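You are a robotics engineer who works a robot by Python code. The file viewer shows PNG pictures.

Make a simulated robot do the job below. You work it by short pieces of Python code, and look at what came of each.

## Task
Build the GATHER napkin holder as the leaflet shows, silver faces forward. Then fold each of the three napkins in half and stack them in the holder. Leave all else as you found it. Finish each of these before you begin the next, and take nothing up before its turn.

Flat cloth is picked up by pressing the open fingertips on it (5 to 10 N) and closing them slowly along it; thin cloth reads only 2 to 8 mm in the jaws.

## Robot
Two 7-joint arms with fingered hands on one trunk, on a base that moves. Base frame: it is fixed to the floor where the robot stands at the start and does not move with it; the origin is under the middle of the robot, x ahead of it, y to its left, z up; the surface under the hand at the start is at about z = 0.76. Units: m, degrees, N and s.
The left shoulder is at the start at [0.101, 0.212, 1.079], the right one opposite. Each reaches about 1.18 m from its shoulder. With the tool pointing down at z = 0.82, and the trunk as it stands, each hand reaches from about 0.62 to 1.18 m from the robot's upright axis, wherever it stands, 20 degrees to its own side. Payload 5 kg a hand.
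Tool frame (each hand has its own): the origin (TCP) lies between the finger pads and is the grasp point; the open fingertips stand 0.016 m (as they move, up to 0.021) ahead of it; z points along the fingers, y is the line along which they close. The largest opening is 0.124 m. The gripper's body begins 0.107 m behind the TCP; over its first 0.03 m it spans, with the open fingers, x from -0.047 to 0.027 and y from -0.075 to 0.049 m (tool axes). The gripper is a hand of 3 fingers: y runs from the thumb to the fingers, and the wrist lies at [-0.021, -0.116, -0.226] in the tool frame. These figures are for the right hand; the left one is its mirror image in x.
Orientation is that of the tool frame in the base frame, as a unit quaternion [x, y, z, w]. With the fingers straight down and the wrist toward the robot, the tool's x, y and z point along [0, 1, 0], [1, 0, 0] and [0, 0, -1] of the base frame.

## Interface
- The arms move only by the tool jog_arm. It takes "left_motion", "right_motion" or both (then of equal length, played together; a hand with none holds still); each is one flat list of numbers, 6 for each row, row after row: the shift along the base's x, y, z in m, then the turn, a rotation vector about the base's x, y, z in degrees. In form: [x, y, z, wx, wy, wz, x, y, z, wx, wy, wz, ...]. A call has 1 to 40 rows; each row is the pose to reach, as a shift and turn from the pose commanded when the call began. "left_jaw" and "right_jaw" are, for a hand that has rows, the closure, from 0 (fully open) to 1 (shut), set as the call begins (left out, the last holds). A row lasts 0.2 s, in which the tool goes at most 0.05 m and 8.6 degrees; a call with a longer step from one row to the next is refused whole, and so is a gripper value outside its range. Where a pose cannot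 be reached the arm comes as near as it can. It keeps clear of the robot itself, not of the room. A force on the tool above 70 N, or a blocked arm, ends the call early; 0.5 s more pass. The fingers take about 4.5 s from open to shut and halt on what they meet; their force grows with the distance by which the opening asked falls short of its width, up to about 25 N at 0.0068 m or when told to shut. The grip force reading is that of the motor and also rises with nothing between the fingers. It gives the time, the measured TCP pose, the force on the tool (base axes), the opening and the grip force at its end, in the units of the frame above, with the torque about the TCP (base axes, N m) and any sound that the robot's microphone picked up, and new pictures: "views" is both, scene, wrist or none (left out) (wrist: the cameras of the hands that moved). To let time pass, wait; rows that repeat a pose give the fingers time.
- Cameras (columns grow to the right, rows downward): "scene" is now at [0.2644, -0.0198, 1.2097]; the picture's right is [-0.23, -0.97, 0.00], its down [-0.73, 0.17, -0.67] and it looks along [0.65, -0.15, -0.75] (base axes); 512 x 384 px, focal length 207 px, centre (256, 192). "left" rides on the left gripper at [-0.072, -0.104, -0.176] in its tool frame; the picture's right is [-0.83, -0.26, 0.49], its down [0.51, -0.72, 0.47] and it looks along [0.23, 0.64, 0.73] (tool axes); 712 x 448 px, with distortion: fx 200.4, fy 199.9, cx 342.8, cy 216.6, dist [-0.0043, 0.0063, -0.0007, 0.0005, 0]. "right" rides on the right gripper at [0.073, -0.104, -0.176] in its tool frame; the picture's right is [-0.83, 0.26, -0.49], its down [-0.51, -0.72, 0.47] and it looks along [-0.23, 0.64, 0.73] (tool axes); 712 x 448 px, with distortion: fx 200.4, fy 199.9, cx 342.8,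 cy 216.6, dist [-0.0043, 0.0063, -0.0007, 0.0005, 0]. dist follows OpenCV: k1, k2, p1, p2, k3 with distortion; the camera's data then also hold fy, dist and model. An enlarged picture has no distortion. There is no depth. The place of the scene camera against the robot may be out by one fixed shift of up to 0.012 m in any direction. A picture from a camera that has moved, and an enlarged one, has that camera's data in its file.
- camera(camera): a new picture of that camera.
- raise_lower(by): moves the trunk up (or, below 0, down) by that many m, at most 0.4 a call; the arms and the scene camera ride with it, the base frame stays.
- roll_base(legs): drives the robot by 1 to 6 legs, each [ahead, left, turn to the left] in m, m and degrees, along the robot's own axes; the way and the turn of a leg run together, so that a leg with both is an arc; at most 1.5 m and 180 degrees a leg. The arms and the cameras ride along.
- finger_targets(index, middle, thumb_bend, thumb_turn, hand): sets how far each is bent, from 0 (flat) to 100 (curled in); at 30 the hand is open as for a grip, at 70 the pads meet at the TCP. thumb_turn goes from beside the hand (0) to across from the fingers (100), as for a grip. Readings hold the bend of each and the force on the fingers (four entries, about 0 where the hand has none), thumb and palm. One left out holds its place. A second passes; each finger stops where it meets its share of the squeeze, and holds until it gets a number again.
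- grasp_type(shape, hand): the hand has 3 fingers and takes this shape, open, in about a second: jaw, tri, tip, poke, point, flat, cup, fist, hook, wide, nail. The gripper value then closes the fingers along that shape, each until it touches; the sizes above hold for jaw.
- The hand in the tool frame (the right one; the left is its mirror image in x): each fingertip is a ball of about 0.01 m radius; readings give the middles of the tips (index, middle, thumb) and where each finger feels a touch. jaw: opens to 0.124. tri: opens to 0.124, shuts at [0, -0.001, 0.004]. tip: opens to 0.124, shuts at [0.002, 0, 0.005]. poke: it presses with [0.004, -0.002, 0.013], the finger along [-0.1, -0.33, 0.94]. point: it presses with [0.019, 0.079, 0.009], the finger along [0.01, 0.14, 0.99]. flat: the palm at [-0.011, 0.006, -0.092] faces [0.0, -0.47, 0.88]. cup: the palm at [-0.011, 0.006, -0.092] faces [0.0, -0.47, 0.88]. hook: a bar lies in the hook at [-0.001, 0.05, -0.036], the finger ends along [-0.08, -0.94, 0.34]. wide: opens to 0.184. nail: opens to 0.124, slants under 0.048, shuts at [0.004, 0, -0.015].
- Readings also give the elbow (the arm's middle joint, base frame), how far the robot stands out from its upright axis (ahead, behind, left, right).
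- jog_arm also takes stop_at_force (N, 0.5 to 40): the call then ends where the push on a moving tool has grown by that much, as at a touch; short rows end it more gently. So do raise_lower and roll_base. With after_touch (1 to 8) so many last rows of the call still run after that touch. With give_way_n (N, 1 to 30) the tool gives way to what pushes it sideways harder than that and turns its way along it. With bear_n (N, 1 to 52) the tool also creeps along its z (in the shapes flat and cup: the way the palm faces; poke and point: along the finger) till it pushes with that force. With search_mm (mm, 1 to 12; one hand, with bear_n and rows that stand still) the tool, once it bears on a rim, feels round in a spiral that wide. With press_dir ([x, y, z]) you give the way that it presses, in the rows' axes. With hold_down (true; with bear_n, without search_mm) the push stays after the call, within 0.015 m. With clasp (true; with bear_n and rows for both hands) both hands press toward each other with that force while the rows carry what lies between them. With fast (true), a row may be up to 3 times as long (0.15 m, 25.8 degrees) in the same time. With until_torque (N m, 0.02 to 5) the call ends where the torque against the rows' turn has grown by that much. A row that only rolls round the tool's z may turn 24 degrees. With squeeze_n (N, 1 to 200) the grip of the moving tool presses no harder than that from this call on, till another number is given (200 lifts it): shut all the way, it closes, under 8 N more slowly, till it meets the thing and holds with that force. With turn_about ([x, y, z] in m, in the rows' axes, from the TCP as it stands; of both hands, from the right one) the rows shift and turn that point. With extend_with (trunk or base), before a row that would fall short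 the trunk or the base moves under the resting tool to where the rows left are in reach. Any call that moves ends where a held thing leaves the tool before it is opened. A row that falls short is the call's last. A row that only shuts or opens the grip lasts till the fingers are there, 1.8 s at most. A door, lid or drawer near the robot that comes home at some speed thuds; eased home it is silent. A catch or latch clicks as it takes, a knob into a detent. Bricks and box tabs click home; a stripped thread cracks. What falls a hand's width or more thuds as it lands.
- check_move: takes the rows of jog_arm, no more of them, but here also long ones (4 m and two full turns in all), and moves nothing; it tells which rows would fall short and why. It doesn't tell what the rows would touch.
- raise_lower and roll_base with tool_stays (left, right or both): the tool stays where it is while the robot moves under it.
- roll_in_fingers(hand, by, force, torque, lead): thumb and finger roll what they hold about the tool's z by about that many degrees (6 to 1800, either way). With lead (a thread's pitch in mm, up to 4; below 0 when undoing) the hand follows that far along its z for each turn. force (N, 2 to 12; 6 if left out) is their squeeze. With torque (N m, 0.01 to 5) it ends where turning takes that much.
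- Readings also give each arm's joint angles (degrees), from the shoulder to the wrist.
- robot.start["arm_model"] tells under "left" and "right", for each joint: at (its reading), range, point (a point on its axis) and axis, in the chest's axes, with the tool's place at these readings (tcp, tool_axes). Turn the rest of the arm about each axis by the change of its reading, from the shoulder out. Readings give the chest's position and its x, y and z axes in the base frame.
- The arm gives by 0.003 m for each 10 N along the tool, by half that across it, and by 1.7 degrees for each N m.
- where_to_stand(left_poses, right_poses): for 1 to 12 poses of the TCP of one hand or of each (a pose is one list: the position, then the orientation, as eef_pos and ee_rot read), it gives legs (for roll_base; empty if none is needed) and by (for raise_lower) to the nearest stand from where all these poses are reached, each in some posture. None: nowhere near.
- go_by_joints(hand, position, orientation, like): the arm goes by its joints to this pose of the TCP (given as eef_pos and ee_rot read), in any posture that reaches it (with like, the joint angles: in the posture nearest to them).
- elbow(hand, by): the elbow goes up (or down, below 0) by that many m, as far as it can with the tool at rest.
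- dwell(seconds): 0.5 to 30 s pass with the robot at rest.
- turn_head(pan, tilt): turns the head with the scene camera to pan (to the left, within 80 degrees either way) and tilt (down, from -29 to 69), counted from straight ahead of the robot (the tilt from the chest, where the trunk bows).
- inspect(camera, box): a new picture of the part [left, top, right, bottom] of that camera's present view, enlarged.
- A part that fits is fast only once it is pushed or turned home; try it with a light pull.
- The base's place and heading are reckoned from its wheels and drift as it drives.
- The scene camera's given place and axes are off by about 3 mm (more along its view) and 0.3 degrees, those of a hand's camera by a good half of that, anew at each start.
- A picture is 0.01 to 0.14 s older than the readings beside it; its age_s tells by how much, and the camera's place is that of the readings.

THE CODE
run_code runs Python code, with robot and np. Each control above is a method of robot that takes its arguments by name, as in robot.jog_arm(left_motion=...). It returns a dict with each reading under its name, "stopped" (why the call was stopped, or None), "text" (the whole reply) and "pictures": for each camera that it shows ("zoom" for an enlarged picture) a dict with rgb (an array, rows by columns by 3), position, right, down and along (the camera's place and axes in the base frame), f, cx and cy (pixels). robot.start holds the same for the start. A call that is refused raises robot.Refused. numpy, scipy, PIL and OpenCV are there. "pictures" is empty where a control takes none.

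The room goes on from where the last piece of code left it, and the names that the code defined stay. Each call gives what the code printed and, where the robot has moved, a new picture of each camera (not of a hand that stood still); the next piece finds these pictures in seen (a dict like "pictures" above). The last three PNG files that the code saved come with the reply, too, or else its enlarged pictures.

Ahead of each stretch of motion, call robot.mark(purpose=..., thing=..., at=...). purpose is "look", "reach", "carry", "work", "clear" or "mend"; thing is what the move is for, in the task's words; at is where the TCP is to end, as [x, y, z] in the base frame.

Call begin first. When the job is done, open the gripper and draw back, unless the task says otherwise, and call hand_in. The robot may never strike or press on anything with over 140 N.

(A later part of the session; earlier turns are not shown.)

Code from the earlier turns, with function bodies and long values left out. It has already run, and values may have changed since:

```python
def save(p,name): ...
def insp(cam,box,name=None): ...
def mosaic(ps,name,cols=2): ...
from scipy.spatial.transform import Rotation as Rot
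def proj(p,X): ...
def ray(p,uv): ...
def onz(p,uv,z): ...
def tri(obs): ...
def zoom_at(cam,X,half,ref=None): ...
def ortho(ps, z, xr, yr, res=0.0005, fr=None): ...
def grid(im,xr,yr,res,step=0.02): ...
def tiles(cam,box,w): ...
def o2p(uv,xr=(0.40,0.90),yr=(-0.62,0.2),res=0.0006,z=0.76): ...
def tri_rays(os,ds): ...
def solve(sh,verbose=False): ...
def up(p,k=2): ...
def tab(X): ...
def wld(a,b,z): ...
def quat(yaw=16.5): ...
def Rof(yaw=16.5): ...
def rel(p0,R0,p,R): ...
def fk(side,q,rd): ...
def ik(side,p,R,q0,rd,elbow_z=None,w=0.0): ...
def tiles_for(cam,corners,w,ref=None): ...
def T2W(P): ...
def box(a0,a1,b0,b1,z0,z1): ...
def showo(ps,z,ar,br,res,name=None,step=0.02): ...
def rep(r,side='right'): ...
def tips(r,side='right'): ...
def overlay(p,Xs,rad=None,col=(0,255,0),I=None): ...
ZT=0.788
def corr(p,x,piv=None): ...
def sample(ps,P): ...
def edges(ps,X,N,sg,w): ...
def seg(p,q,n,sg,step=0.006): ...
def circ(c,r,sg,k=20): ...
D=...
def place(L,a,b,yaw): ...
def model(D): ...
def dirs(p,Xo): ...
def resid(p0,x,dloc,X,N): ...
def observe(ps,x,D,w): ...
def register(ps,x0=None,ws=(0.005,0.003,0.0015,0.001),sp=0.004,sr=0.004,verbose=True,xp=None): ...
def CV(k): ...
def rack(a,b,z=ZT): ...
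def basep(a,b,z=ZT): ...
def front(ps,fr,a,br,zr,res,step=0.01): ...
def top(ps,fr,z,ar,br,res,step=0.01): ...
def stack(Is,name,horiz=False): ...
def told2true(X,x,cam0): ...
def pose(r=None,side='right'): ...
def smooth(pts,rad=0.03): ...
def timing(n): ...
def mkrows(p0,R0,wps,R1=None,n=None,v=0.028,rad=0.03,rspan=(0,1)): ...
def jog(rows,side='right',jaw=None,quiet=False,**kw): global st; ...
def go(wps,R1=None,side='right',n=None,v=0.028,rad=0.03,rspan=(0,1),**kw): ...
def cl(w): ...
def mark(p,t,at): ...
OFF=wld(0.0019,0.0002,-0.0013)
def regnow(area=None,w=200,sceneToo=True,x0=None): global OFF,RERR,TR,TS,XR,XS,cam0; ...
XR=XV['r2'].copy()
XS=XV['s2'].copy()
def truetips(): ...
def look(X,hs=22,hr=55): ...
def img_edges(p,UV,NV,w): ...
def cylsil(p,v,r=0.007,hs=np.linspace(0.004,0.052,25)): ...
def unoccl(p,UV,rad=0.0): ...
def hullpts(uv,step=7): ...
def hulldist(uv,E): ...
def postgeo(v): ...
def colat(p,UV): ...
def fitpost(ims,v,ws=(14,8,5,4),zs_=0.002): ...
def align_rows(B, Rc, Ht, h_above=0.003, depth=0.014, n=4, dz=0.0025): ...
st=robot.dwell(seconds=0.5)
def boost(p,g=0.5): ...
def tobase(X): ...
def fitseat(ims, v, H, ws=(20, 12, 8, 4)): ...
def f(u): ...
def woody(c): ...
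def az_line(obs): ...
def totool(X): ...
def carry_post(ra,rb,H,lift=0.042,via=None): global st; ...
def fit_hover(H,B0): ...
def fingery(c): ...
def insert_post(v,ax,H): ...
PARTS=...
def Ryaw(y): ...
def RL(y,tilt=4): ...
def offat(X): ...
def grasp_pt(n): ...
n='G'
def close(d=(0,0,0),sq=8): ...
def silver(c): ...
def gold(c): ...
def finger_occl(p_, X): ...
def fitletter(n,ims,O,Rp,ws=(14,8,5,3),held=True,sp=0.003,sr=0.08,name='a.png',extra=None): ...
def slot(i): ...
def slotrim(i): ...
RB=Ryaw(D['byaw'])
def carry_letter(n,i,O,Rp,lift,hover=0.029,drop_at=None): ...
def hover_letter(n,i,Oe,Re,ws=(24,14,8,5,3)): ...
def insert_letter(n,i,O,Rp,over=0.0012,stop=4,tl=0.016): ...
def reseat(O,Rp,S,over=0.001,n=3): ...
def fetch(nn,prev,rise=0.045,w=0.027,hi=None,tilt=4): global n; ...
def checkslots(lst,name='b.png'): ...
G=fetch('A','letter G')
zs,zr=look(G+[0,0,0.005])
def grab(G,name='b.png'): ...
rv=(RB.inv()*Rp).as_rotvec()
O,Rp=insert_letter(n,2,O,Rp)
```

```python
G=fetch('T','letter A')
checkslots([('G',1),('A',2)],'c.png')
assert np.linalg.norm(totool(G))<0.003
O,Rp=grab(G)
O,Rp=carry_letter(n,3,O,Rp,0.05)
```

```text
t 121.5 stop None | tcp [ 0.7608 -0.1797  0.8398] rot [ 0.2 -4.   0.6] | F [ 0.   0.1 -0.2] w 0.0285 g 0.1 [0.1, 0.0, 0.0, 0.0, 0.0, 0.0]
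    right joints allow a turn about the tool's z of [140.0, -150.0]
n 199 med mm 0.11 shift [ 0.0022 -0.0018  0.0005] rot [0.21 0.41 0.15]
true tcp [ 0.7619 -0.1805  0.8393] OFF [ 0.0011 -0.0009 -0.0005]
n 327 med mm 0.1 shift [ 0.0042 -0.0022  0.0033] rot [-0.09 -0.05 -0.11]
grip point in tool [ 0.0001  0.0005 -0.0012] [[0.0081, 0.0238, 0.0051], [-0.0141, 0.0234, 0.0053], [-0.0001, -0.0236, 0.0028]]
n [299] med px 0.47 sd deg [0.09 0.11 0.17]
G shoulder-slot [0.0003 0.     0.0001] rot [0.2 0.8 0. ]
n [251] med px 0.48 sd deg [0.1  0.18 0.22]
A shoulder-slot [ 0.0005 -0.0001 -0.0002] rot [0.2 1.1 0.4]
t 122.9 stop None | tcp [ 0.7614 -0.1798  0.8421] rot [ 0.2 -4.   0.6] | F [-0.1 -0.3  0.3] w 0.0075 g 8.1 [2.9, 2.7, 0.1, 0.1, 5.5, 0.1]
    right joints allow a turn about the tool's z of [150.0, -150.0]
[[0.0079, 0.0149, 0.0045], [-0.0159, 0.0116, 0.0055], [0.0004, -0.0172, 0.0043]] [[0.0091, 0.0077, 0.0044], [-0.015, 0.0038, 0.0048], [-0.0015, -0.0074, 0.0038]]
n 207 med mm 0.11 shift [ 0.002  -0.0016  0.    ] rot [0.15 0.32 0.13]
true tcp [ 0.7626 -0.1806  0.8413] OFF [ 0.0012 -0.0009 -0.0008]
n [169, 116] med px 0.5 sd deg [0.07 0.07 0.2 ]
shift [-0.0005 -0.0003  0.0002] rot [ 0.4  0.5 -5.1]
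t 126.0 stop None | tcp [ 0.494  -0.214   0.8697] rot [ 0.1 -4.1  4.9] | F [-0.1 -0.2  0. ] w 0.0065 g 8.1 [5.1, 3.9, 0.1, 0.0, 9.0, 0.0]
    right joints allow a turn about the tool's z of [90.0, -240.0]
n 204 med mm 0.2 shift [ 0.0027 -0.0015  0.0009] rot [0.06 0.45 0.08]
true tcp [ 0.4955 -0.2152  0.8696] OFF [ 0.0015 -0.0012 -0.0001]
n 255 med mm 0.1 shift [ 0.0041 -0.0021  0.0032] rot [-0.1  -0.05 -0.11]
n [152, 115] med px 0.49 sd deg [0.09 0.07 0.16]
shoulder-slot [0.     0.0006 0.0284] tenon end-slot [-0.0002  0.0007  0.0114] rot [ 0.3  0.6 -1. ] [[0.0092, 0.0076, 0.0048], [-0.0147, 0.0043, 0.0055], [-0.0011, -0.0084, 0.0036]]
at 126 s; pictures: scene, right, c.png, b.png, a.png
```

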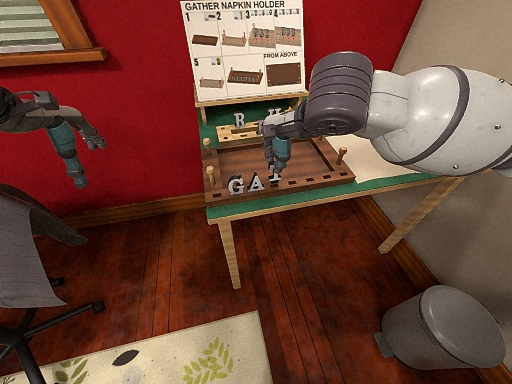

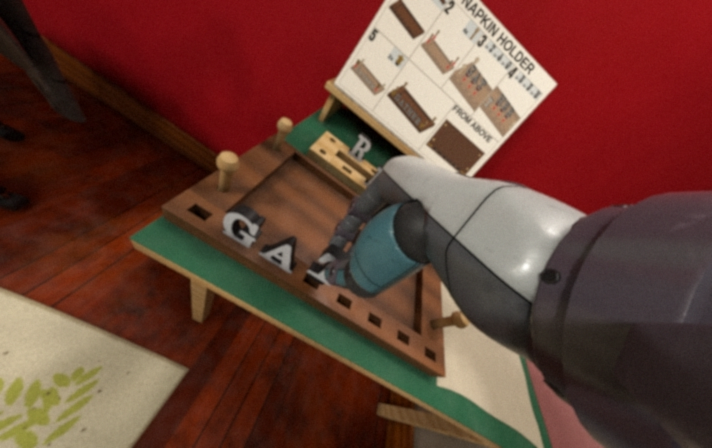

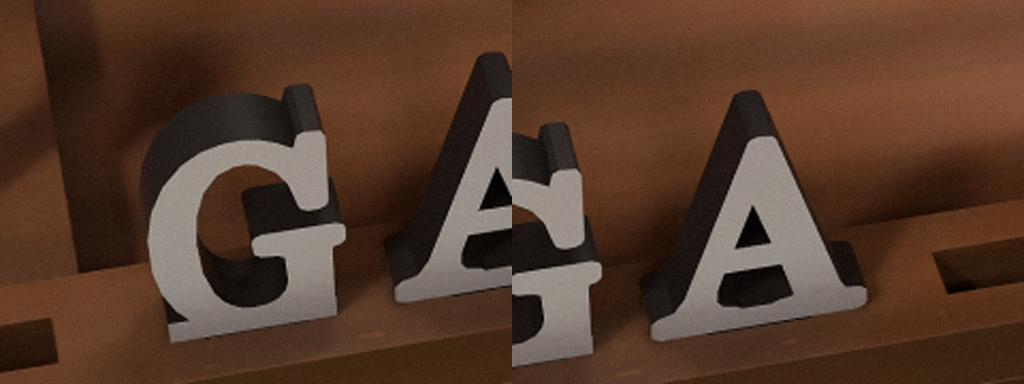

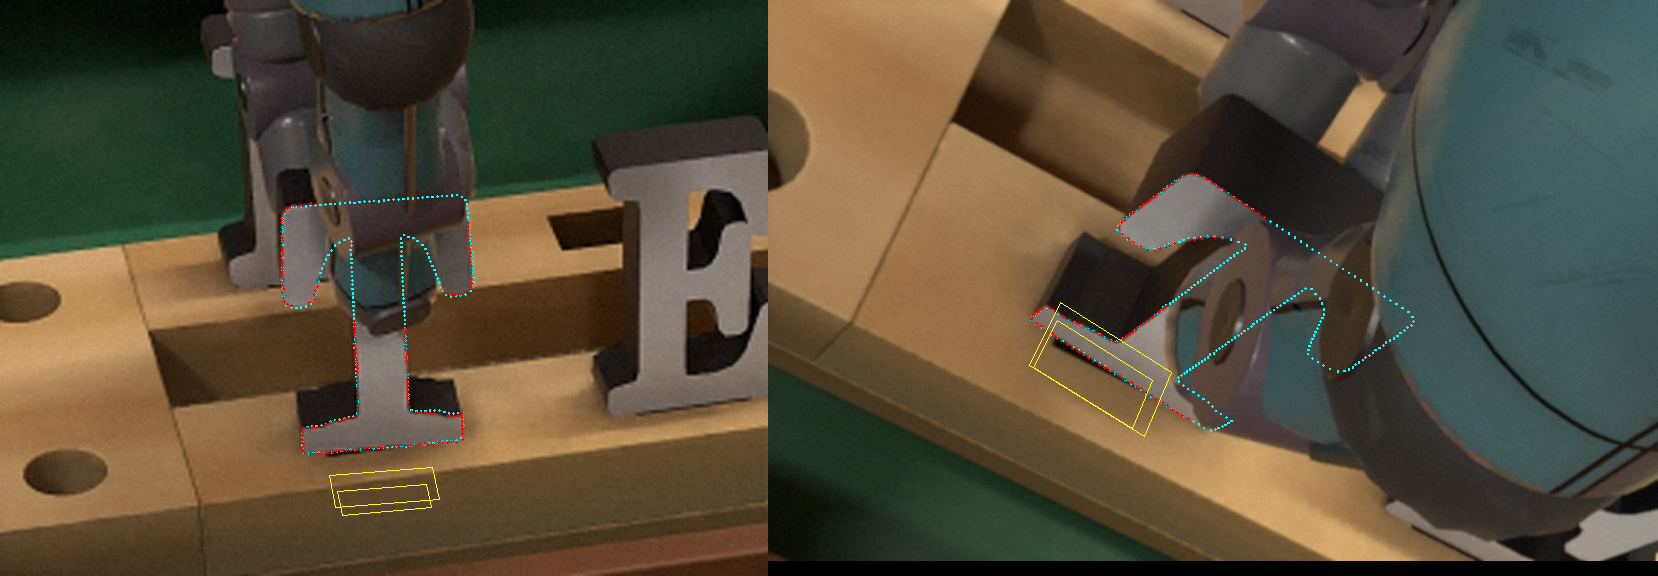

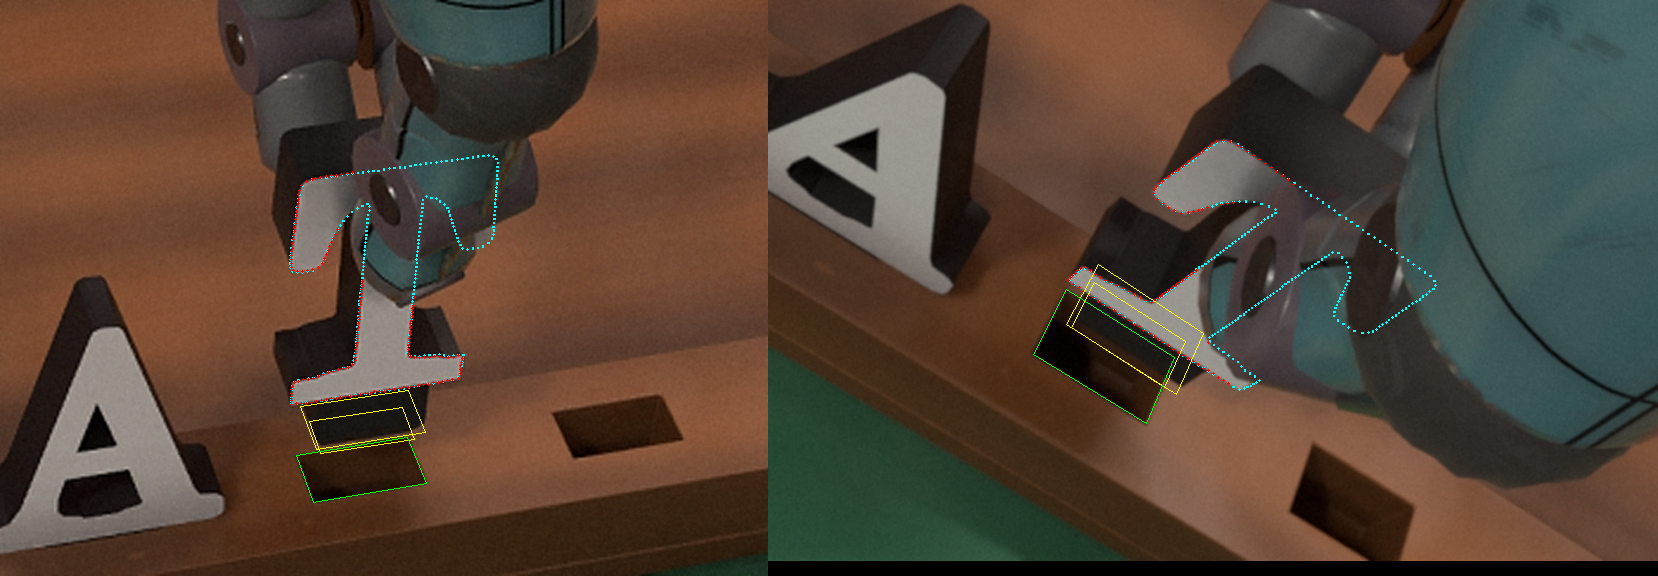

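```python
O,Rp=insert_letter(n,3,O,Rp,over=0.0015)
assert np.linalg.norm(O-slot(3))<0.0016
G=fetch('H','letter T',w=0.028)
checkslots([('A',2),('T',3)],'c.png')
assert np.linalg.norm(totool(G))<0.003 and np.linalg.norm(st['right_force'])<1.2
O,Rp=grab(G+[0,0,0.001])
O,Rp=carry_letter(n,4,O,Rp,0.088)
```

```text
t 128.3 stop None | tcp [ 0.4938 -0.2147  0.8413] rot [-0.1 -4.8  5.6] | F [ 0.2 -0.9  2.6] w 0.0065 g 8.6 [5.1, 5.0, 0.1, 0.0, 10.1, 0.0]
    right joints allow a turn about the tool's z of [90.0, -240.0]
left to go 0.0
n 178 med mm 0.17 shift [ 0.0029 -0.002   0.0014] rot [0.13 0.49 0.07]
true tcp [ 0.4953 -0.2162  0.8415] OFF [ 0.0015 -0.0015  0.0002]
n 248 med mm 0.1 shift [ 0.004  -0.0021  0.0031] rot [-0.09 -0.07 -0.11]
n [151, 121] med px 0.48 sd deg [0.09 0.07 0.16]
shoulder-slot [ 0.0005 -0.0001 -0.0002] tenon end-slot [ 0.0006 -0.0001 -0.0172] rot [ 0.1 -0.2 -0.1] [[0.0094, 0.0072, 0.005], [-0.0141, 0.0042, 0.0044], [-0.0012, -0.0082, 0.004]]
t 133.7 stop None | tcp [ 0.8294 -0.3067  0.8431] rot [-0.1 -3.9  0.7] | F [ 0.  -0.2  0.2] w 0.026 g 0.1 [0.1, 0.1, 0.0, 0.1, 0.1, 0.0]
    right joints allow a turn about the tool's z of [120.0, -100.0]
n 199 med mm 0.11 shift [ 0.0022 -0.0014 -0.0004] rot [0.19 0.28 0.12]
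true tcp [ 0.831  -0.3073  0.8419] OFF [ 0.0015 -0.0006 -0.0012]
n 342 med mm 0.1 shift [ 0.0041 -0.0019  0.0033] rot [-0.11 -0.05 -0.13]
grip point in tool [ 0.0004 -0.0005 -0.0001] [[0.0087, 0.0248, 0.0047], [-0.015, 0.0245, 0.0056], [-0.0002, -0.0248, 0.0043]]
n [251] med px 0.48 sd deg [0.1  0.19 0.22]
A shoulder-slot [ 0.0007 -0.0001 -0.0004] rot [0.2 1.1 0.4]
n [273] med px 0.48 sd deg [0.1  0.12 0.18]
T shoulder-slot [-0.0003  0.0003  0.0002] rot [0.6 1.  0.3]
t 135.2 stop None | tcp [ 0.8286 -0.3053  0.8442] rot [-0.1 -3.9  0.7] | F [-0.2 -0.1  0. ] w 0.01 g 7.8 [4.2, 2.1, 0.0, 0.0, 6.3, 0.0]
    right joints allow a turn about the tool's z of [120.0, -100.0]
[[0.009, 0.0128, 0.0052], [-0.0152, 0.0143, 0.0051], [-0.0003, -0.0171, 0.0028]] [[0.0088, 0.0057, 0.0049], [-0.0158, 0.0066, 0.0035], [0.0004, -0.008, 0.0047]]
n 198 med mm 0.1 shift [ 0.0019 -0.0014 -0.0004] rot [0.21 0.23 0.12]
true tcp [ 0.83   -0.3058  0.843 ] OFF [ 0.0014 -0.0005 -0.0012]
n [207, 128] med px 0.48 sd deg [0.08 0.06 0.13]
shift [-0.0008 -0.0001  0.0009] rot [0.5 0.2 1.5]
t 139.3 stop None | tcp [ 0.4933 -0.2637  0.871 ] rot [-0.8 -4.1 -1.6] | F [-0.3  0.2 -0.2] w 0.0103 g 8.2 [4.6, 2.3, 0.1, 0.0, 6.8, 0.1]
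    right joints allow a turn about the tool's z of [90.0, -240.0]
n 226 med mm 0.19 shift [ 0.003  -0.0022  0.0015] rot [0.14 0.49 0.11]
true tcp [ 0.495  -0.2652  0.8713] OFF [ 0.0017 -0.0016  0.0003]
n 268 med mm 0.1 shift [ 0.0042 -0.0022  0.0032] rot [-0.1  -0.05 -0.11]
n [220, 131] med px 0.49 sd deg [0.07 0.07 0.1 ]
shoulder-slot [ 0.0001 -0.001   0.0282] tenon end-slot [ 0.0001 -0.0009  0.0112] rot [0.3 0.1 0.2] [[0.0089, 0.0049, 0.0053], [-0.0163, 0.006, 0.004], [-0.0002, -0.0082, 0.004]]
at 139 s; pictures: scene, right, c.png, b.png, a.png
```

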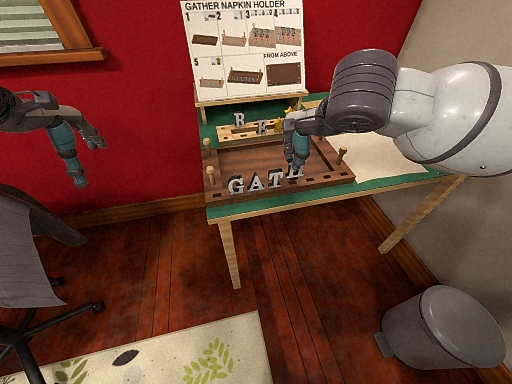

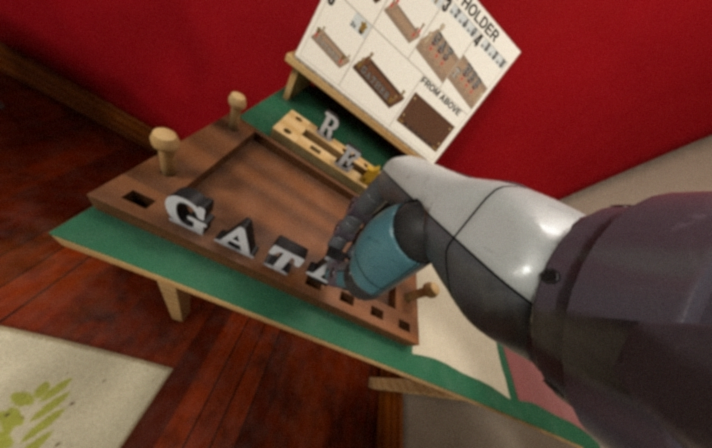

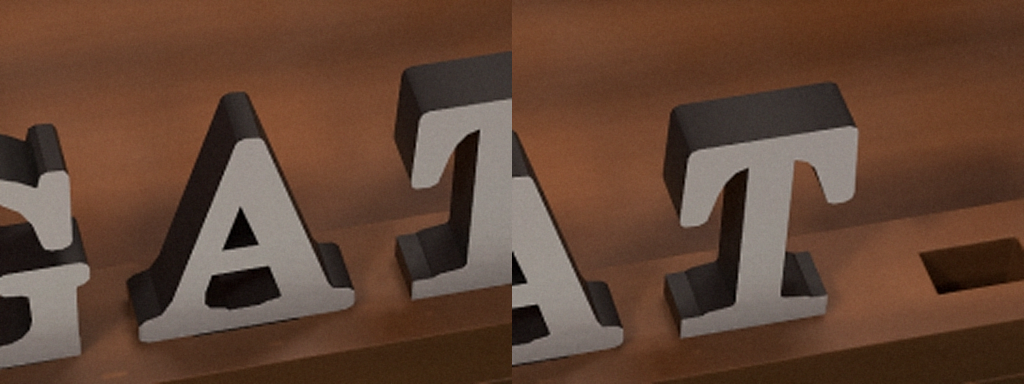

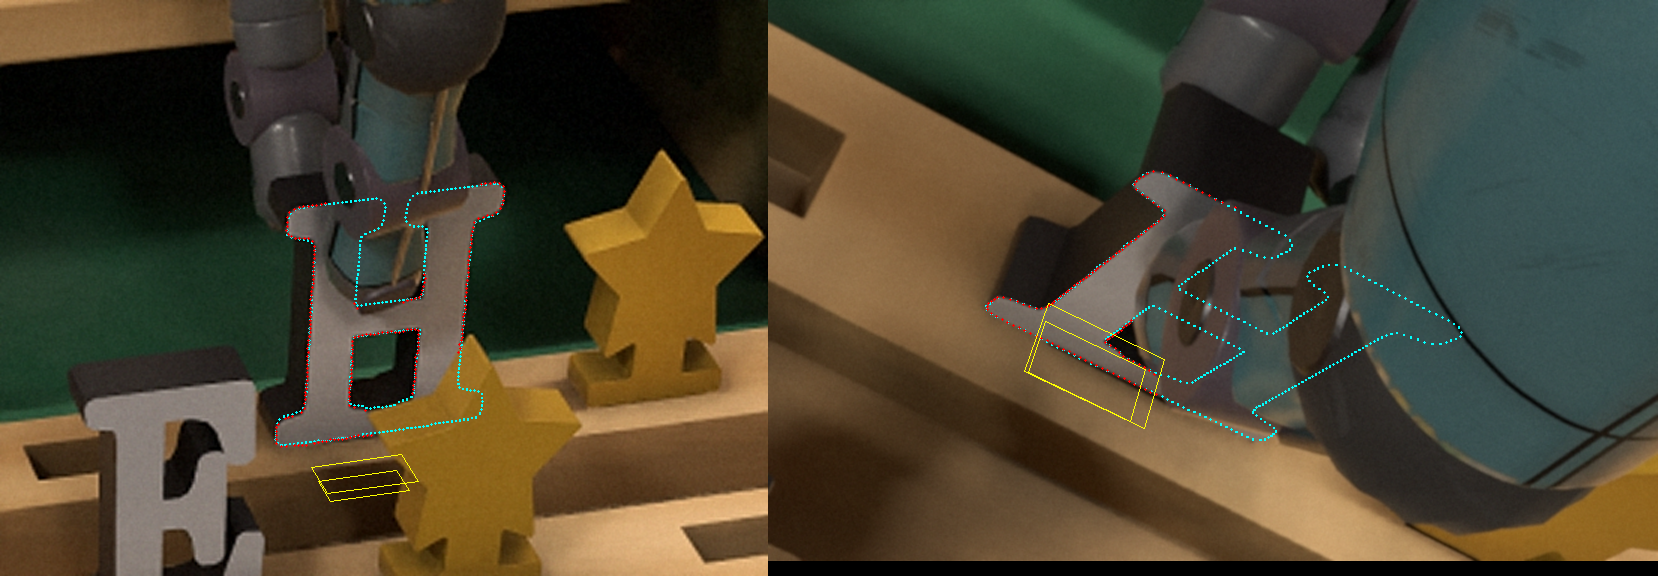

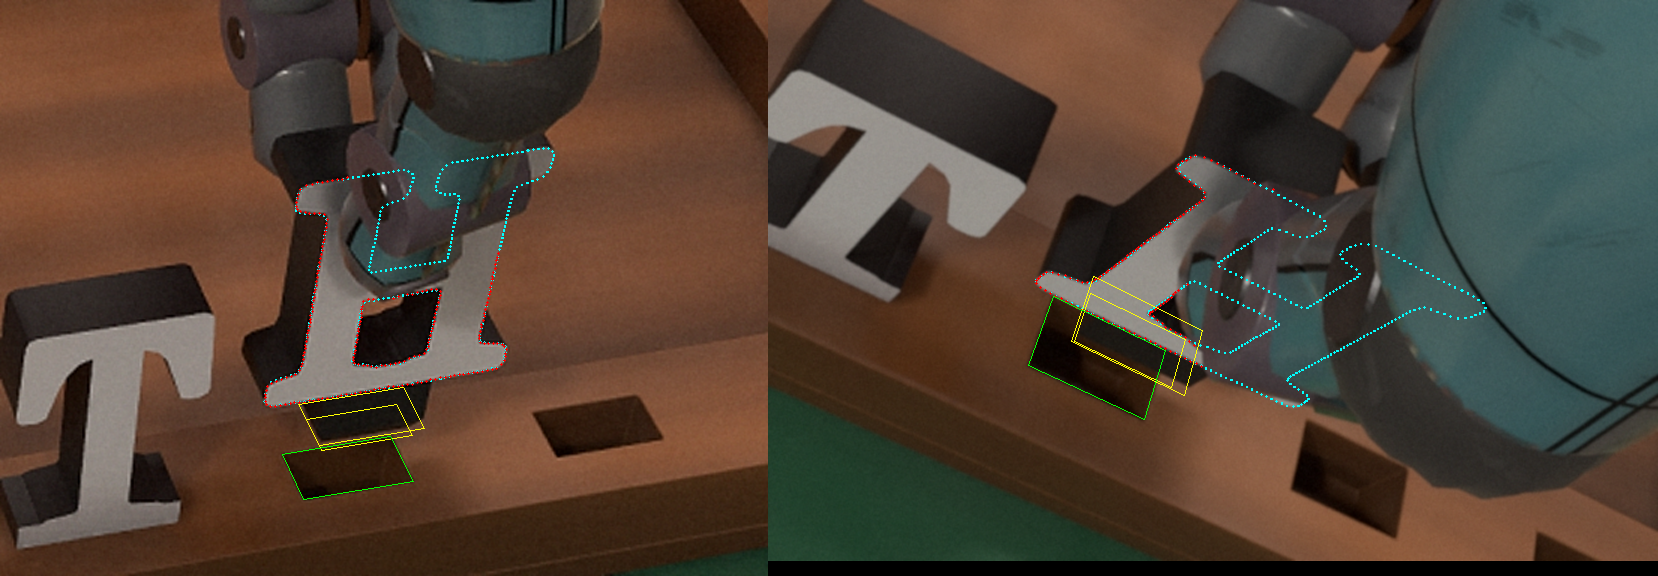

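```python
def carry_letter(n,i,O,Rp,lift,hover=0.029,via=None,back=0.07):
    p,R=pose(); tcp=p+OFF; Rc=RB*Rp.inv(); S=slot(i)
    tt=S+[0,0,hover]-Rc.apply(O-tcp); t=tt-offat(tt)
    mark('carry','letter '+n if n[0]!='S' else 'star',t-[0,0,hover])
    top_=p+[0,0,lift]; wps=[top_]+([top_+v_ for v_ in via] if via else [])+[t+wld(back,0,0.018),t+[0,0,0.014],t]
    go(wps,Rc*R,rad=[min(0.03,lift-0.022)]+[0.04]*(len(wps)-3)+[0.014],v=0.025,rspan=(0.2,0.8))
    regnow()
    Oe=pose()[0]+OFF+Rc.apply(O-tcp)
    return hover_letter(n,i,Oe,RB)
O,Rp=insert_letter(n,4,O,Rp,over=0.0013)
assert np.linalg.norm(O-slot(4))<0.0016
G=fetch('E','letter H',w=0.028)
checkslots([('T',3),('H',4)],'c.png')
assert np.linalg.norm(totool(G))<0.003 and np.linalg.norm(st['right_force'])<1.2
O,Rp=grab(G)
O,Rp=carry_letter(n,5,O,Rp,0.05)
```

```text
t 141.6 stop None | tcp [ 0.4939 -0.2623  0.8429] rot [-0.8 -4.1 -2.2] | F [ 0.3 -0.8  2.9] w 0.0103 g 9.0 [4.9, 2.6, 0.0, 0.0, 7.1, 0.1]
    right joints allow a turn about the tool's z of [90.0, -240.0]
left to go 0.0002
n 199 med mm 0.21 shift [ 0.0027 -0.0022  0.0013] rot [0.17 0.52 0.13]
true tcp [ 0.4953 -0.2637  0.843 ] OFF [ 0.0014 -0.0014  0.0001]
n 296 med mm 0.11 shift [ 0.0041 -0.0018  0.0033] rot [-0.11 -0.06 -0.14]
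n [213, 131] med px 0.48 sd deg [0.07 0.06 0.1 ]
shoulder-slot [ 0.0002  0.     -0.0001] tenon end-slot [ 0.0001  0.0001 -0.0171] rot [ 0.3  0.6 -0.1] [[0.0091, 0.0053, 0.0054], [-0.0157, 0.0053, 0.0036], [0.0005, -0.0083, 0.0043]]
t 146.4 stop None | tcp [ 0.7613 -0.243   0.8416] rot [-0.3 -4.2  0.5] | F [-0.1 -0.1  0.1] w 0.0272 g 0.1 [0.0, 0.0, 0.0, 0.1, 0.0, 0.0]
    right joints allow a turn about the tool's z of [150.0, -180.0]
n 241 med mm 0.1 shift [ 0.002  -0.0014  0.0002] rot [0.17 0.38 0.14]
true tcp [ 0.7624 -0.2437  0.8408] OFF [ 0.0011 -0.0006 -0.0008]
n 341 med mm 0.1 shift [ 0.0041 -0.0019  0.0033] rot [-0.11 -0.05 -0.13]
grip point in tool [-0.0008  0.0005 -0.0002] [[0.0088, 0.0243, 0.0045], [-0.015, 0.0238, 0.0048], [0.0, -0.0255, 0.0038]]
n [273] med px 0.49 sd deg [0.1  0.12 0.18]
T shoulder-slot [-0.0005  0.0003  0.0004] rot [0.5 0.9 0.3]
n [356] med px 0.49 sd deg [0.08 0.1  0.12]
H shoulder-slot [-0.0005  0.0004  0.0007] rot [0.5 1.2 0.2]
t 148.4 stop None | tcp [ 0.7618 -0.2442  0.842 ] rot [-0.3 -4.2  0.5] | F [0.  0.1 0. ] w 0.009 g 8.3 [5.0, 2.1, 0.0, 0.1, 7.2, 0.0]
    right joints allow a turn about the tool's z of [150.0, -180.0]
[[0.0086, 0.0122, 0.0056], [-0.0161, 0.0147, 0.0047], [-0.0004, -0.017, 0.0034]] [[0.0084, 0.0056, 0.005], [-0.017, 0.0059, 0.0041], [-0.0001, -0.0089, 0.0042]]
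n 243 med mm 0.1 shift [ 0.0022 -0.0017  0.0001] rot [0.17 0.37 0.14]
true tcp [ 0.7631 -0.2451  0.8411] OFF [ 0.0013 -0.0009 -0.0009]
n [206, 117] med px 0.5 sd deg [0.07 0.07 0.16]
shift [-0.0006 -0.0008  0.0006] rot [0.4 0.6 3.6]
t 151.6 stop None | tcp [ 0.4935 -0.3212  0.8696] rot [-0.8 -4.7 -3.7] | F [ 0.1 -0.  -0.2] w 0.009 g 8.4 [5.0, 2.1, 0.0, 0.0, 7.0, 0.0]
    right joints allow a turn about the tool's z of [100.0, -240.0]
n 227 med mm 0.2 shift [ 0.0027 -0.002   0.0013] rot [0.17 0.5  0.11]
true tcp [ 0.4949 -0.3224  0.8697] OFF [ 0.0014 -0.0013  0.0001]
n 306 med mm 0.11 shift [ 0.0041 -0.0019  0.0032] rot [-0.11 -0.06 -0.13]
n [197, 116] med px 0.47 sd deg [0.07 0.07 0.11]
shoulder-slot [ 0.0001 -0.0008  0.0285] tenon end-slot [ 0.     -0.0008  0.0115] rot [0.1 0.4 0.4] [[0.0087, 0.0049, 0.0053], [-0.0157, 0.0057, 0.0042], [-0.0002, -0.0096, 0.0039]]
at 152 s; pictures: scene, right, c.png, b.png, a.png
```

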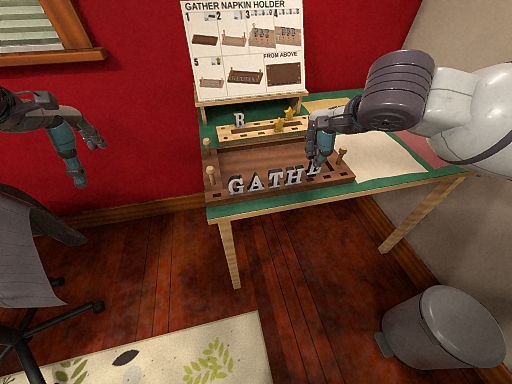

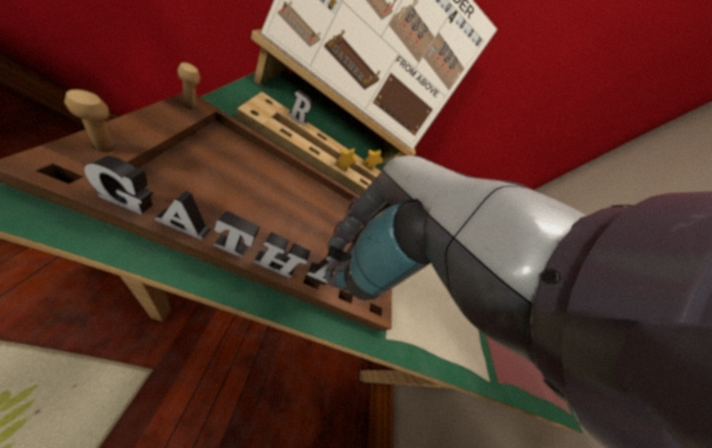

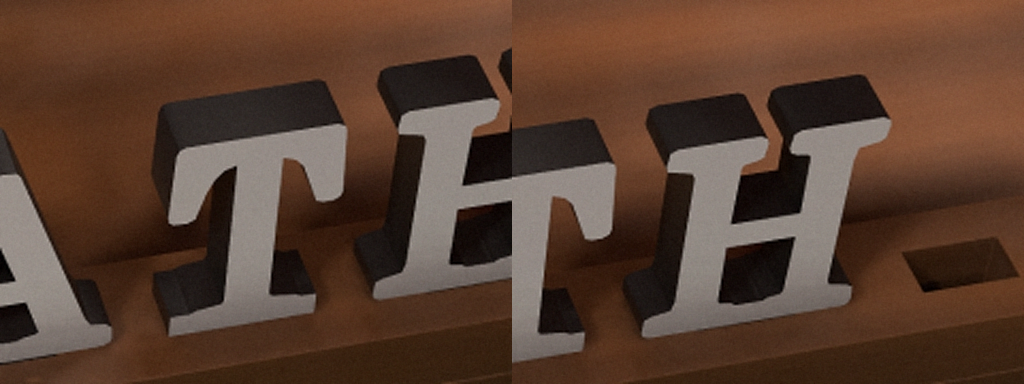

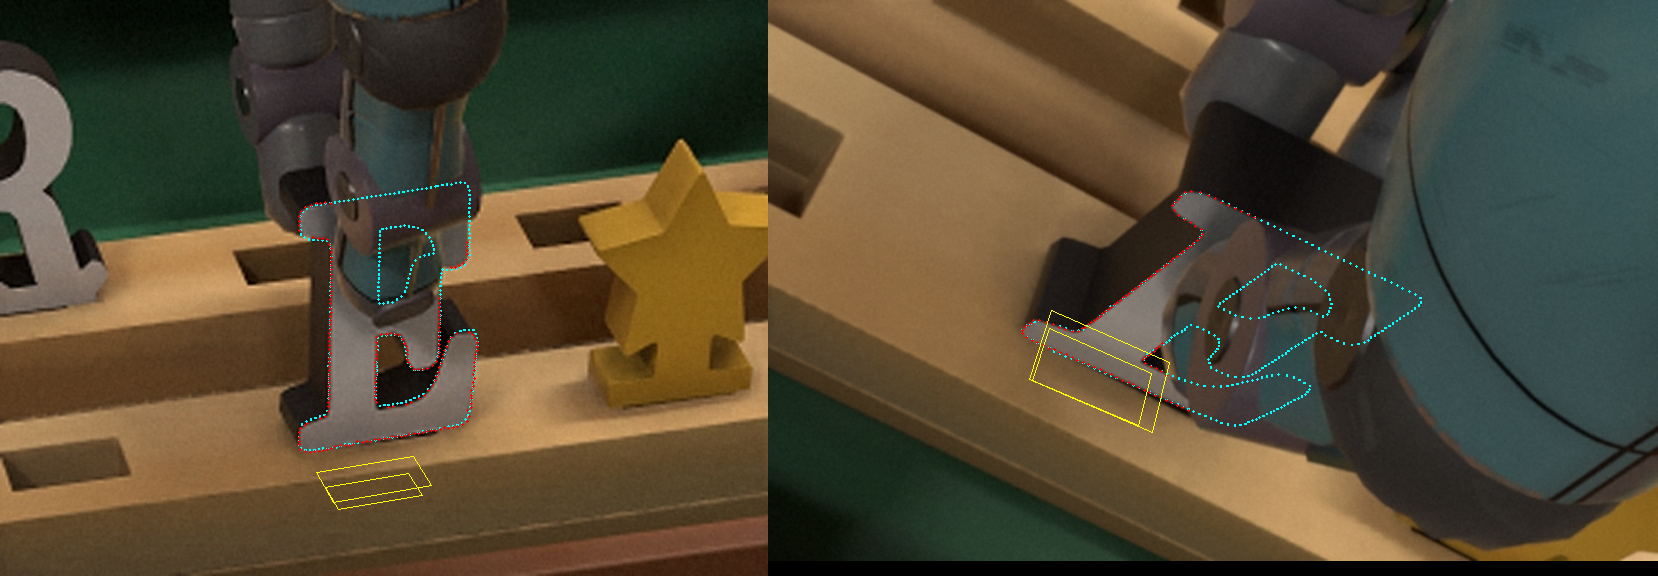

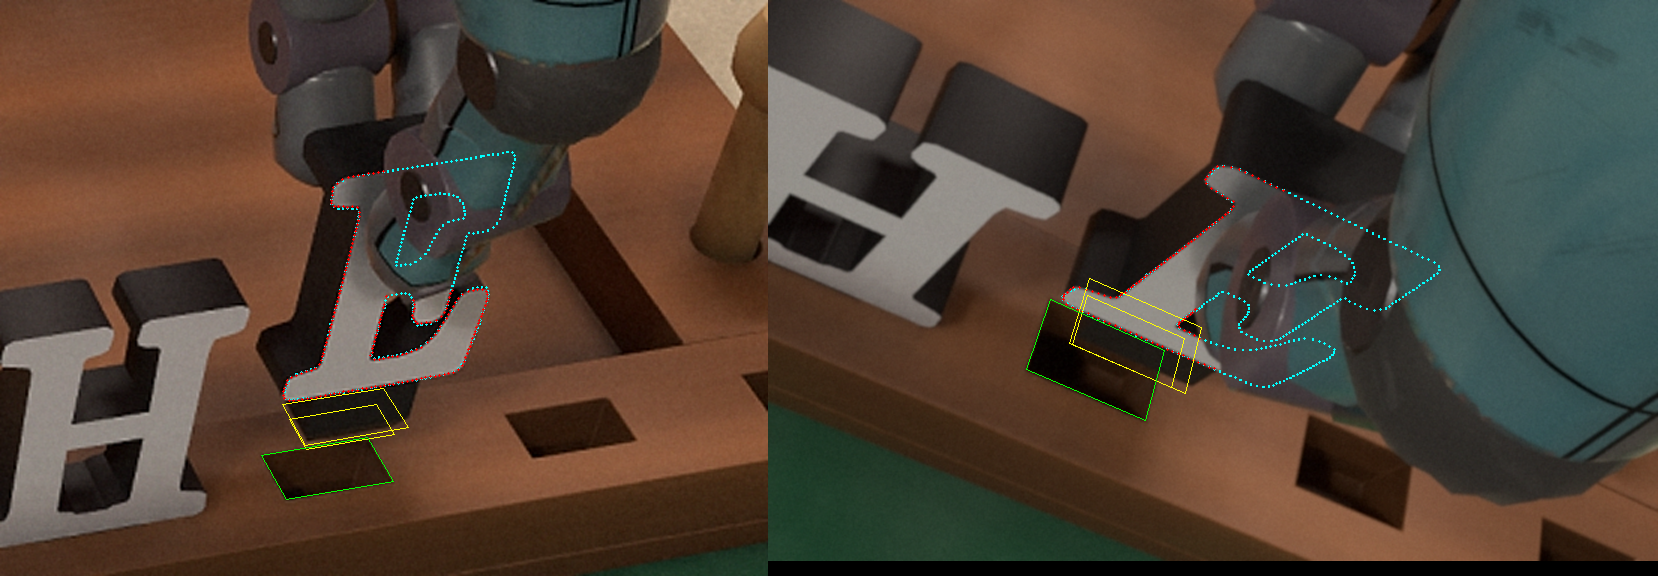

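```python
O,Rp=insert_letter(n,5,O,Rp,over=0.0013)
assert np.linalg.norm(O-slot(5))<0.0016
G=fetch('R','letter E',w=0.028)
checkslots([('H',4),('E',5)],'c.png')
assert np.linalg.norm(totool(G))<0.003 and np.linalg.norm(st['right_force'])<1.2
O,Rp=grab(G+[0,0,0.0005])
O,Rp=carry_letter(n,6,O,Rp,0.05,via=[wld(-0.1,-0.04,0)])
```

```text
t 154.0 stop None | tcp [ 0.4927 -0.3201  0.8411] rot [-1.  -5.2 -4.1] | F [ 0.2 -0.9  2.7] w 0.009 g 8.5 [5.2, 2.5, 0.1, 0.0, 7.5, 0.1]
    right joints allow a turn about the tool's z of [90.0, -240.0]
left to go 0.0
n 188 med mm 0.29 shift [ 0.0026 -0.0024  0.0014] rot [0.2  0.52 0.12]
true tcp [ 0.4939 -0.3217  0.8412] OFF [ 0.0013 -0.0015  0.0001]
n 302 med mm 0.1 shift [ 0.0041 -0.0017  0.0033] rot [-0.12 -0.05 -0.14]
n [191, 118] med px 0.49 sd deg [0.09 0.06 0.12]
shoulder-slot [-0.0001  0.     -0.0002] tenon end-slot [-0.0001  0.0001 -0.0172] rot [0.3 0.3 0.1] [[0.0081, 0.0047, 0.0052], [-0.0158, 0.0056, 0.0038], [0.0, -0.0085, 0.0043]]
t 159.7 stop None | tcp [ 0.8289 -0.1739  0.8412] rot [-0.2 -4.1  0.4] | F [ 0.1 -0.1  0.2] w 0.0285 g 0.0 [0.0, 0.0, 0.0, 0.0, 0.1, 0.0]
    right joints allow a turn about the tool's z of [110.0, -100.0]
n 198 med mm 0.11 shift [ 0.0011 -0.0008 -0.0012] rot [0.05 0.06 0.1 ]
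true tcp [ 0.8299 -0.1743  0.8398] OFF [ 0.0011 -0.0005 -0.0014]
n 327 med mm 0.11 shift [ 0.0041 -0.0019  0.0033] rot [-0.1  -0.05 -0.13]
grip point in tool [-0.     -0.0005 -0.0008] [[0.0096, 0.0233, 0.0051], [-0.016, 0.0229, 0.0047], [-0.0005, -0.025, 0.0034]]
n [356] med px 0.49 sd deg [0.08 0.1  0.13]
H shoulder-slot [-0.0007  0.0005  0.0008] rot [0.6 1.2 0.2]
n [319] med px 0.02 sd deg [0.11 0.11 0.15]
E shoulder-slot [-0.0003  0.0002 -0.    ] rot [0.8 1.2 0.5]
t 161.2 stop None | tcp [ 0.8274 -0.1735  0.8421] rot [-0.2 -4.1  0.3] | F [ 0.2 -0.1  0.2] w 0.0088 g 7.9 [3.3, 3.9, 0.0, 0.1, 7.1, 0.0]
    right joints allow a turn about the tool's z of [110.0, -100.0]
[[0.0086, 0.0159, 0.0044], [-0.0166, 0.0121, 0.0057], [0.0005, -0.0155, 0.0023]] [[0.0099, 0.0079, 0.0044], [-0.0146, 0.0054, 0.0044], [-0.0002, -0.0069, 0.0038]]
n 198 med mm 0.11 shift [ 0.0009 -0.0008 -0.0014] rot [ 0.01 -0.01  0.09]
true tcp [ 0.8284 -0.1741  0.8407] OFF [ 0.001  -0.0006 -0.0014]
n [199, 125] med px 0.51 sd deg [0.08 0.07 0.15]
shift [-0.0005 -0.0004  0.0007] rot [ 0.1 -0.6 -8. ]
t 165.4 stop None | tcp [ 0.4922 -0.3712  0.8699] rot [ 0.3 -3.5  7.6] | F [ 0.  -0.3 -0.3] w 0.0103 g 8.4 [3.7, 3.8, 0.1, 0.0, 7.7, 0.0]
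    right joints allow a turn about the tool's z of [120.0, -220.0]
n 197 med mm 0.25 shift [ 0.0032 -0.0016  0.0014] rot [0.14 0.46 0.07]
true tcp [ 0.494  -0.3722  0.8701] OFF [ 0.0019 -0.001   0.0002]
n 339 med mm 0.1 shift [ 0.0041 -0.0019  0.0032] rot [-0.11 -0.05 -0.13]
n [198, 129] med px 0.48 sd deg [0.08 0.06 0.11]
shoulder-slot [0.0002 0.0015 0.0297] tenon end-slot [0.0003 0.0023 0.0128] rot [ 2.7 -0.1 -1. ] [[0.0086, 0.0082, 0.0028], [-0.0156, 0.0041, 0.0047], [-0.0012, -0.0088, 0.0046]]
at 165 s; pictures: scene, right, c.png, b.png, a.png
```

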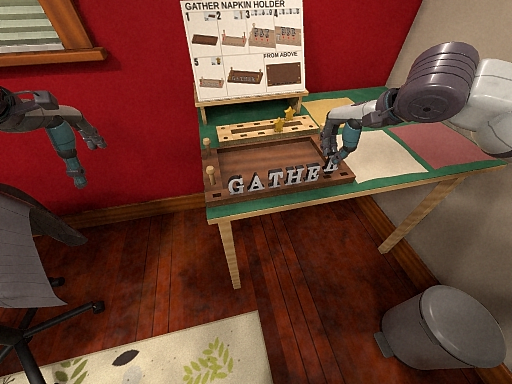

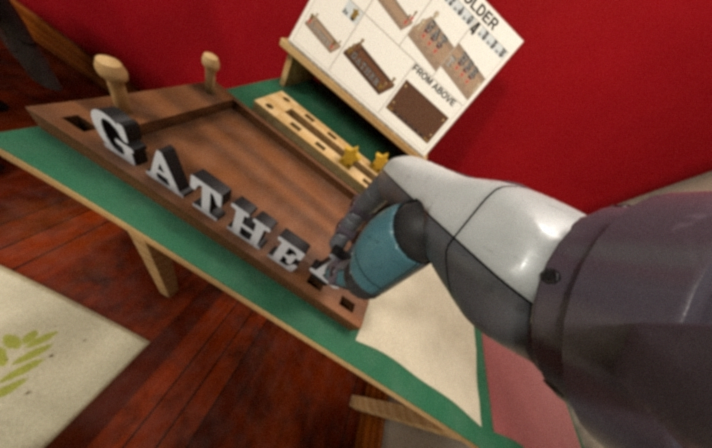

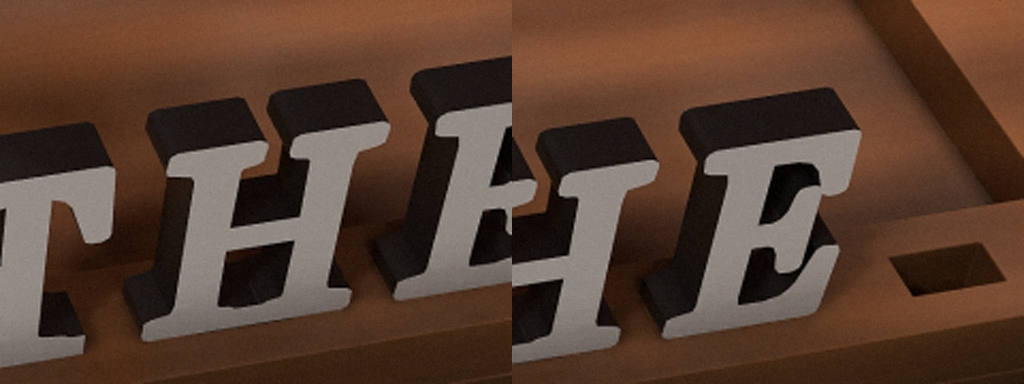

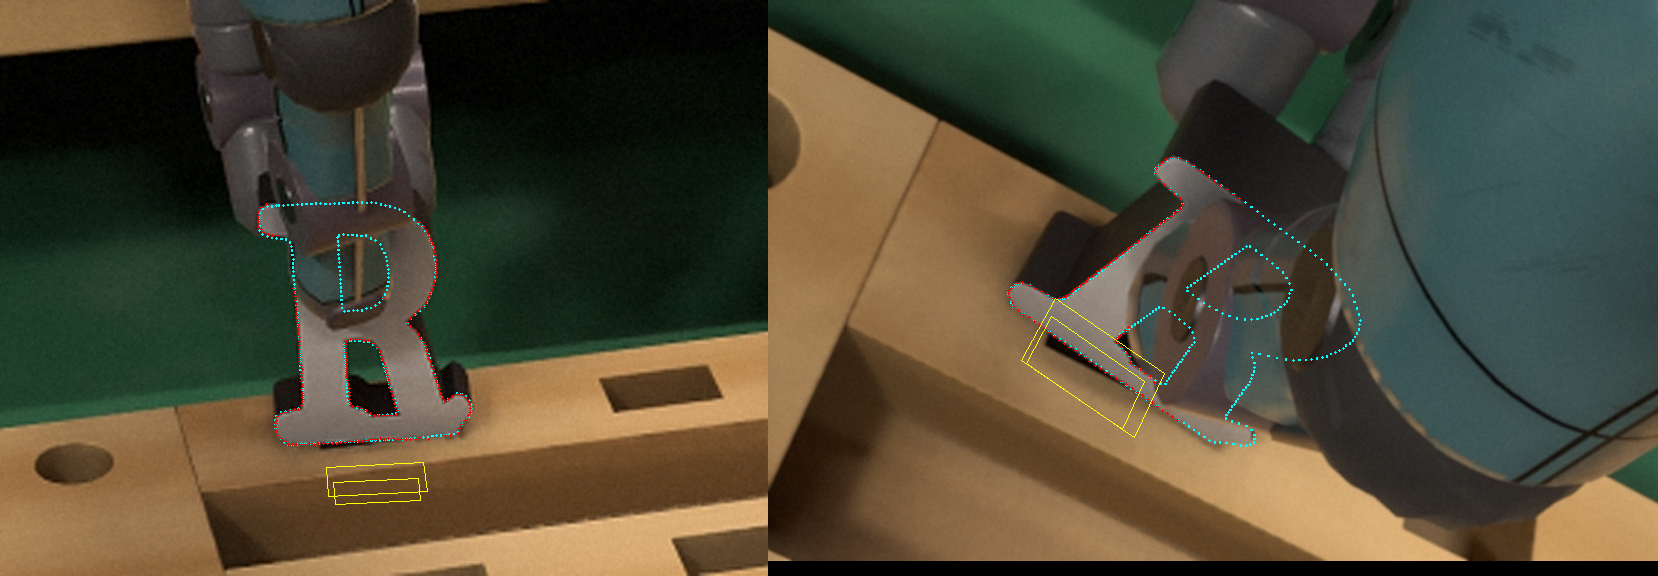

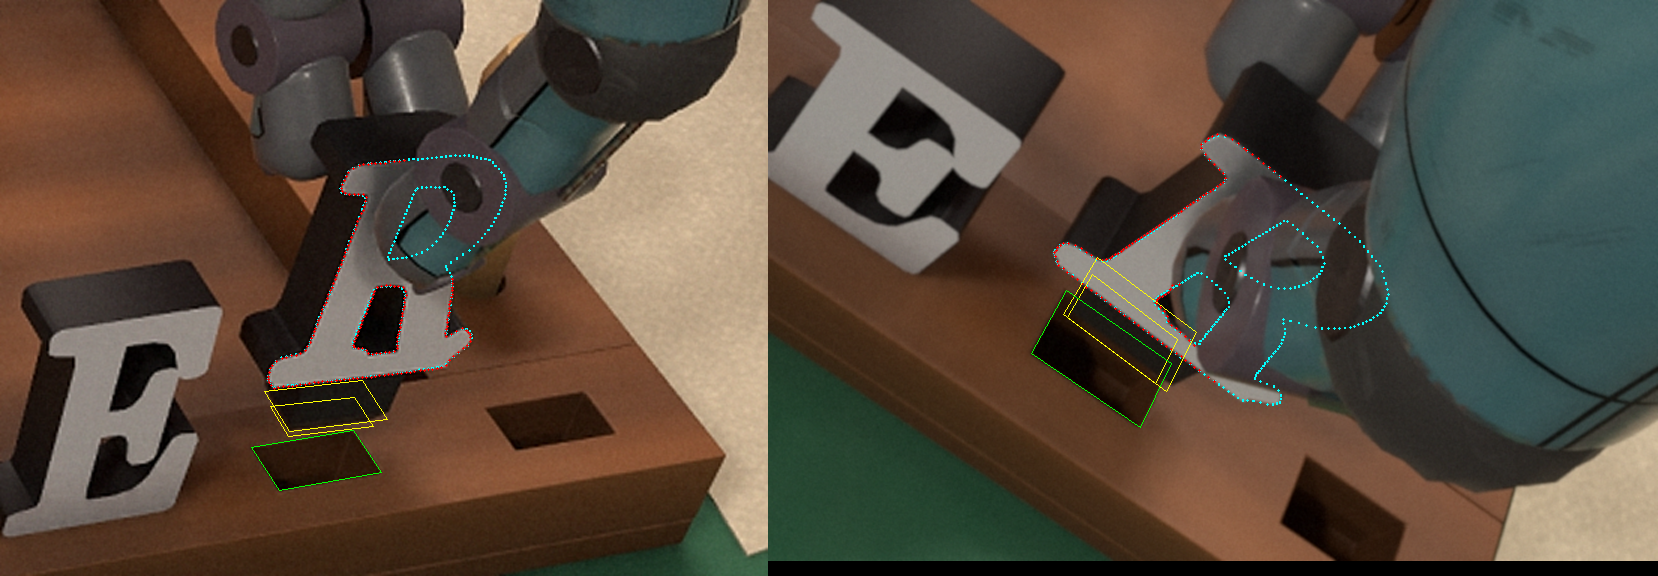

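```python
O,Rp=insert_letter(n,6,O,Rp,over=0.0013)
p,R=pose(); pt=p+OFF; Rt=RERR*R
hs_=corr(up(zoom_at('scene',p+[0,0,0.025],40),2),XS); hr_=corr(up(zoom_at('right',p+Rt.apply([0,0.02,-0.03]),90),1.5),XR)
save(hs_,'b.png'); save(hr_,'c.png'); print(st['right_fingertips'],st['right_bend'])
```

```text
t 168.6 stop stopped in row 11 (right hand): the force on the tool changed by as much as was asked; the commanded pose now lies on the row's line, as far along as the tool got | tcp [ 0.4923 -0.3702  0.8405] rot [-2.6 -3.4  8.8] | F [ 0.  -0.3  1.1] w 0.0105 g 7.7 [4.0, 4.0, 0.1, 0.0, 8.1, 0.0]
    right joints allow a turn about the tool's z of [110.0, -220.0]
    stopped in row 11 (right hand) the force on the tool changed by as much as was asked; the commanded pose now lies on the row's line, as far along as the tool got
left to go 0.0006
n 159 med mm 0.26 shift [ 0.0036 -0.0018  0.0016] rot [0.13 0.48 0.13]
true tcp [ 0.4947 -0.3713  0.8409] OFF [ 0.0024 -0.0011  0.0004]
n 327 med mm 0.11 shift [ 0.0041 -0.0017  0.0033] rot [-0.12 -0.05 -0.13]
n [180, 125] med px 0.68 sd deg [0.1  0.07 0.13]
shoulder-slot [ 0.0012 -0.001  -0.0004] tenon end-slot [ 0.001  -0.0012 -0.0174] rot [-0.5  0.5 -0.3] [[0.0078, 0.0077, 0.0026], [-0.0147, 0.004, 0.0045], [-0.0017, -0.0079, 0.0043]]
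[[0.0077, 0.0153, 0.0036], [-0.0157, 0.012, 0.0049], [-0.0005, -0.0159, 0.0028]] [67.0, 68.0, 66.0, 100.0]
at 169 s; pictures: scene, right, a.png, b.png, c.png
```

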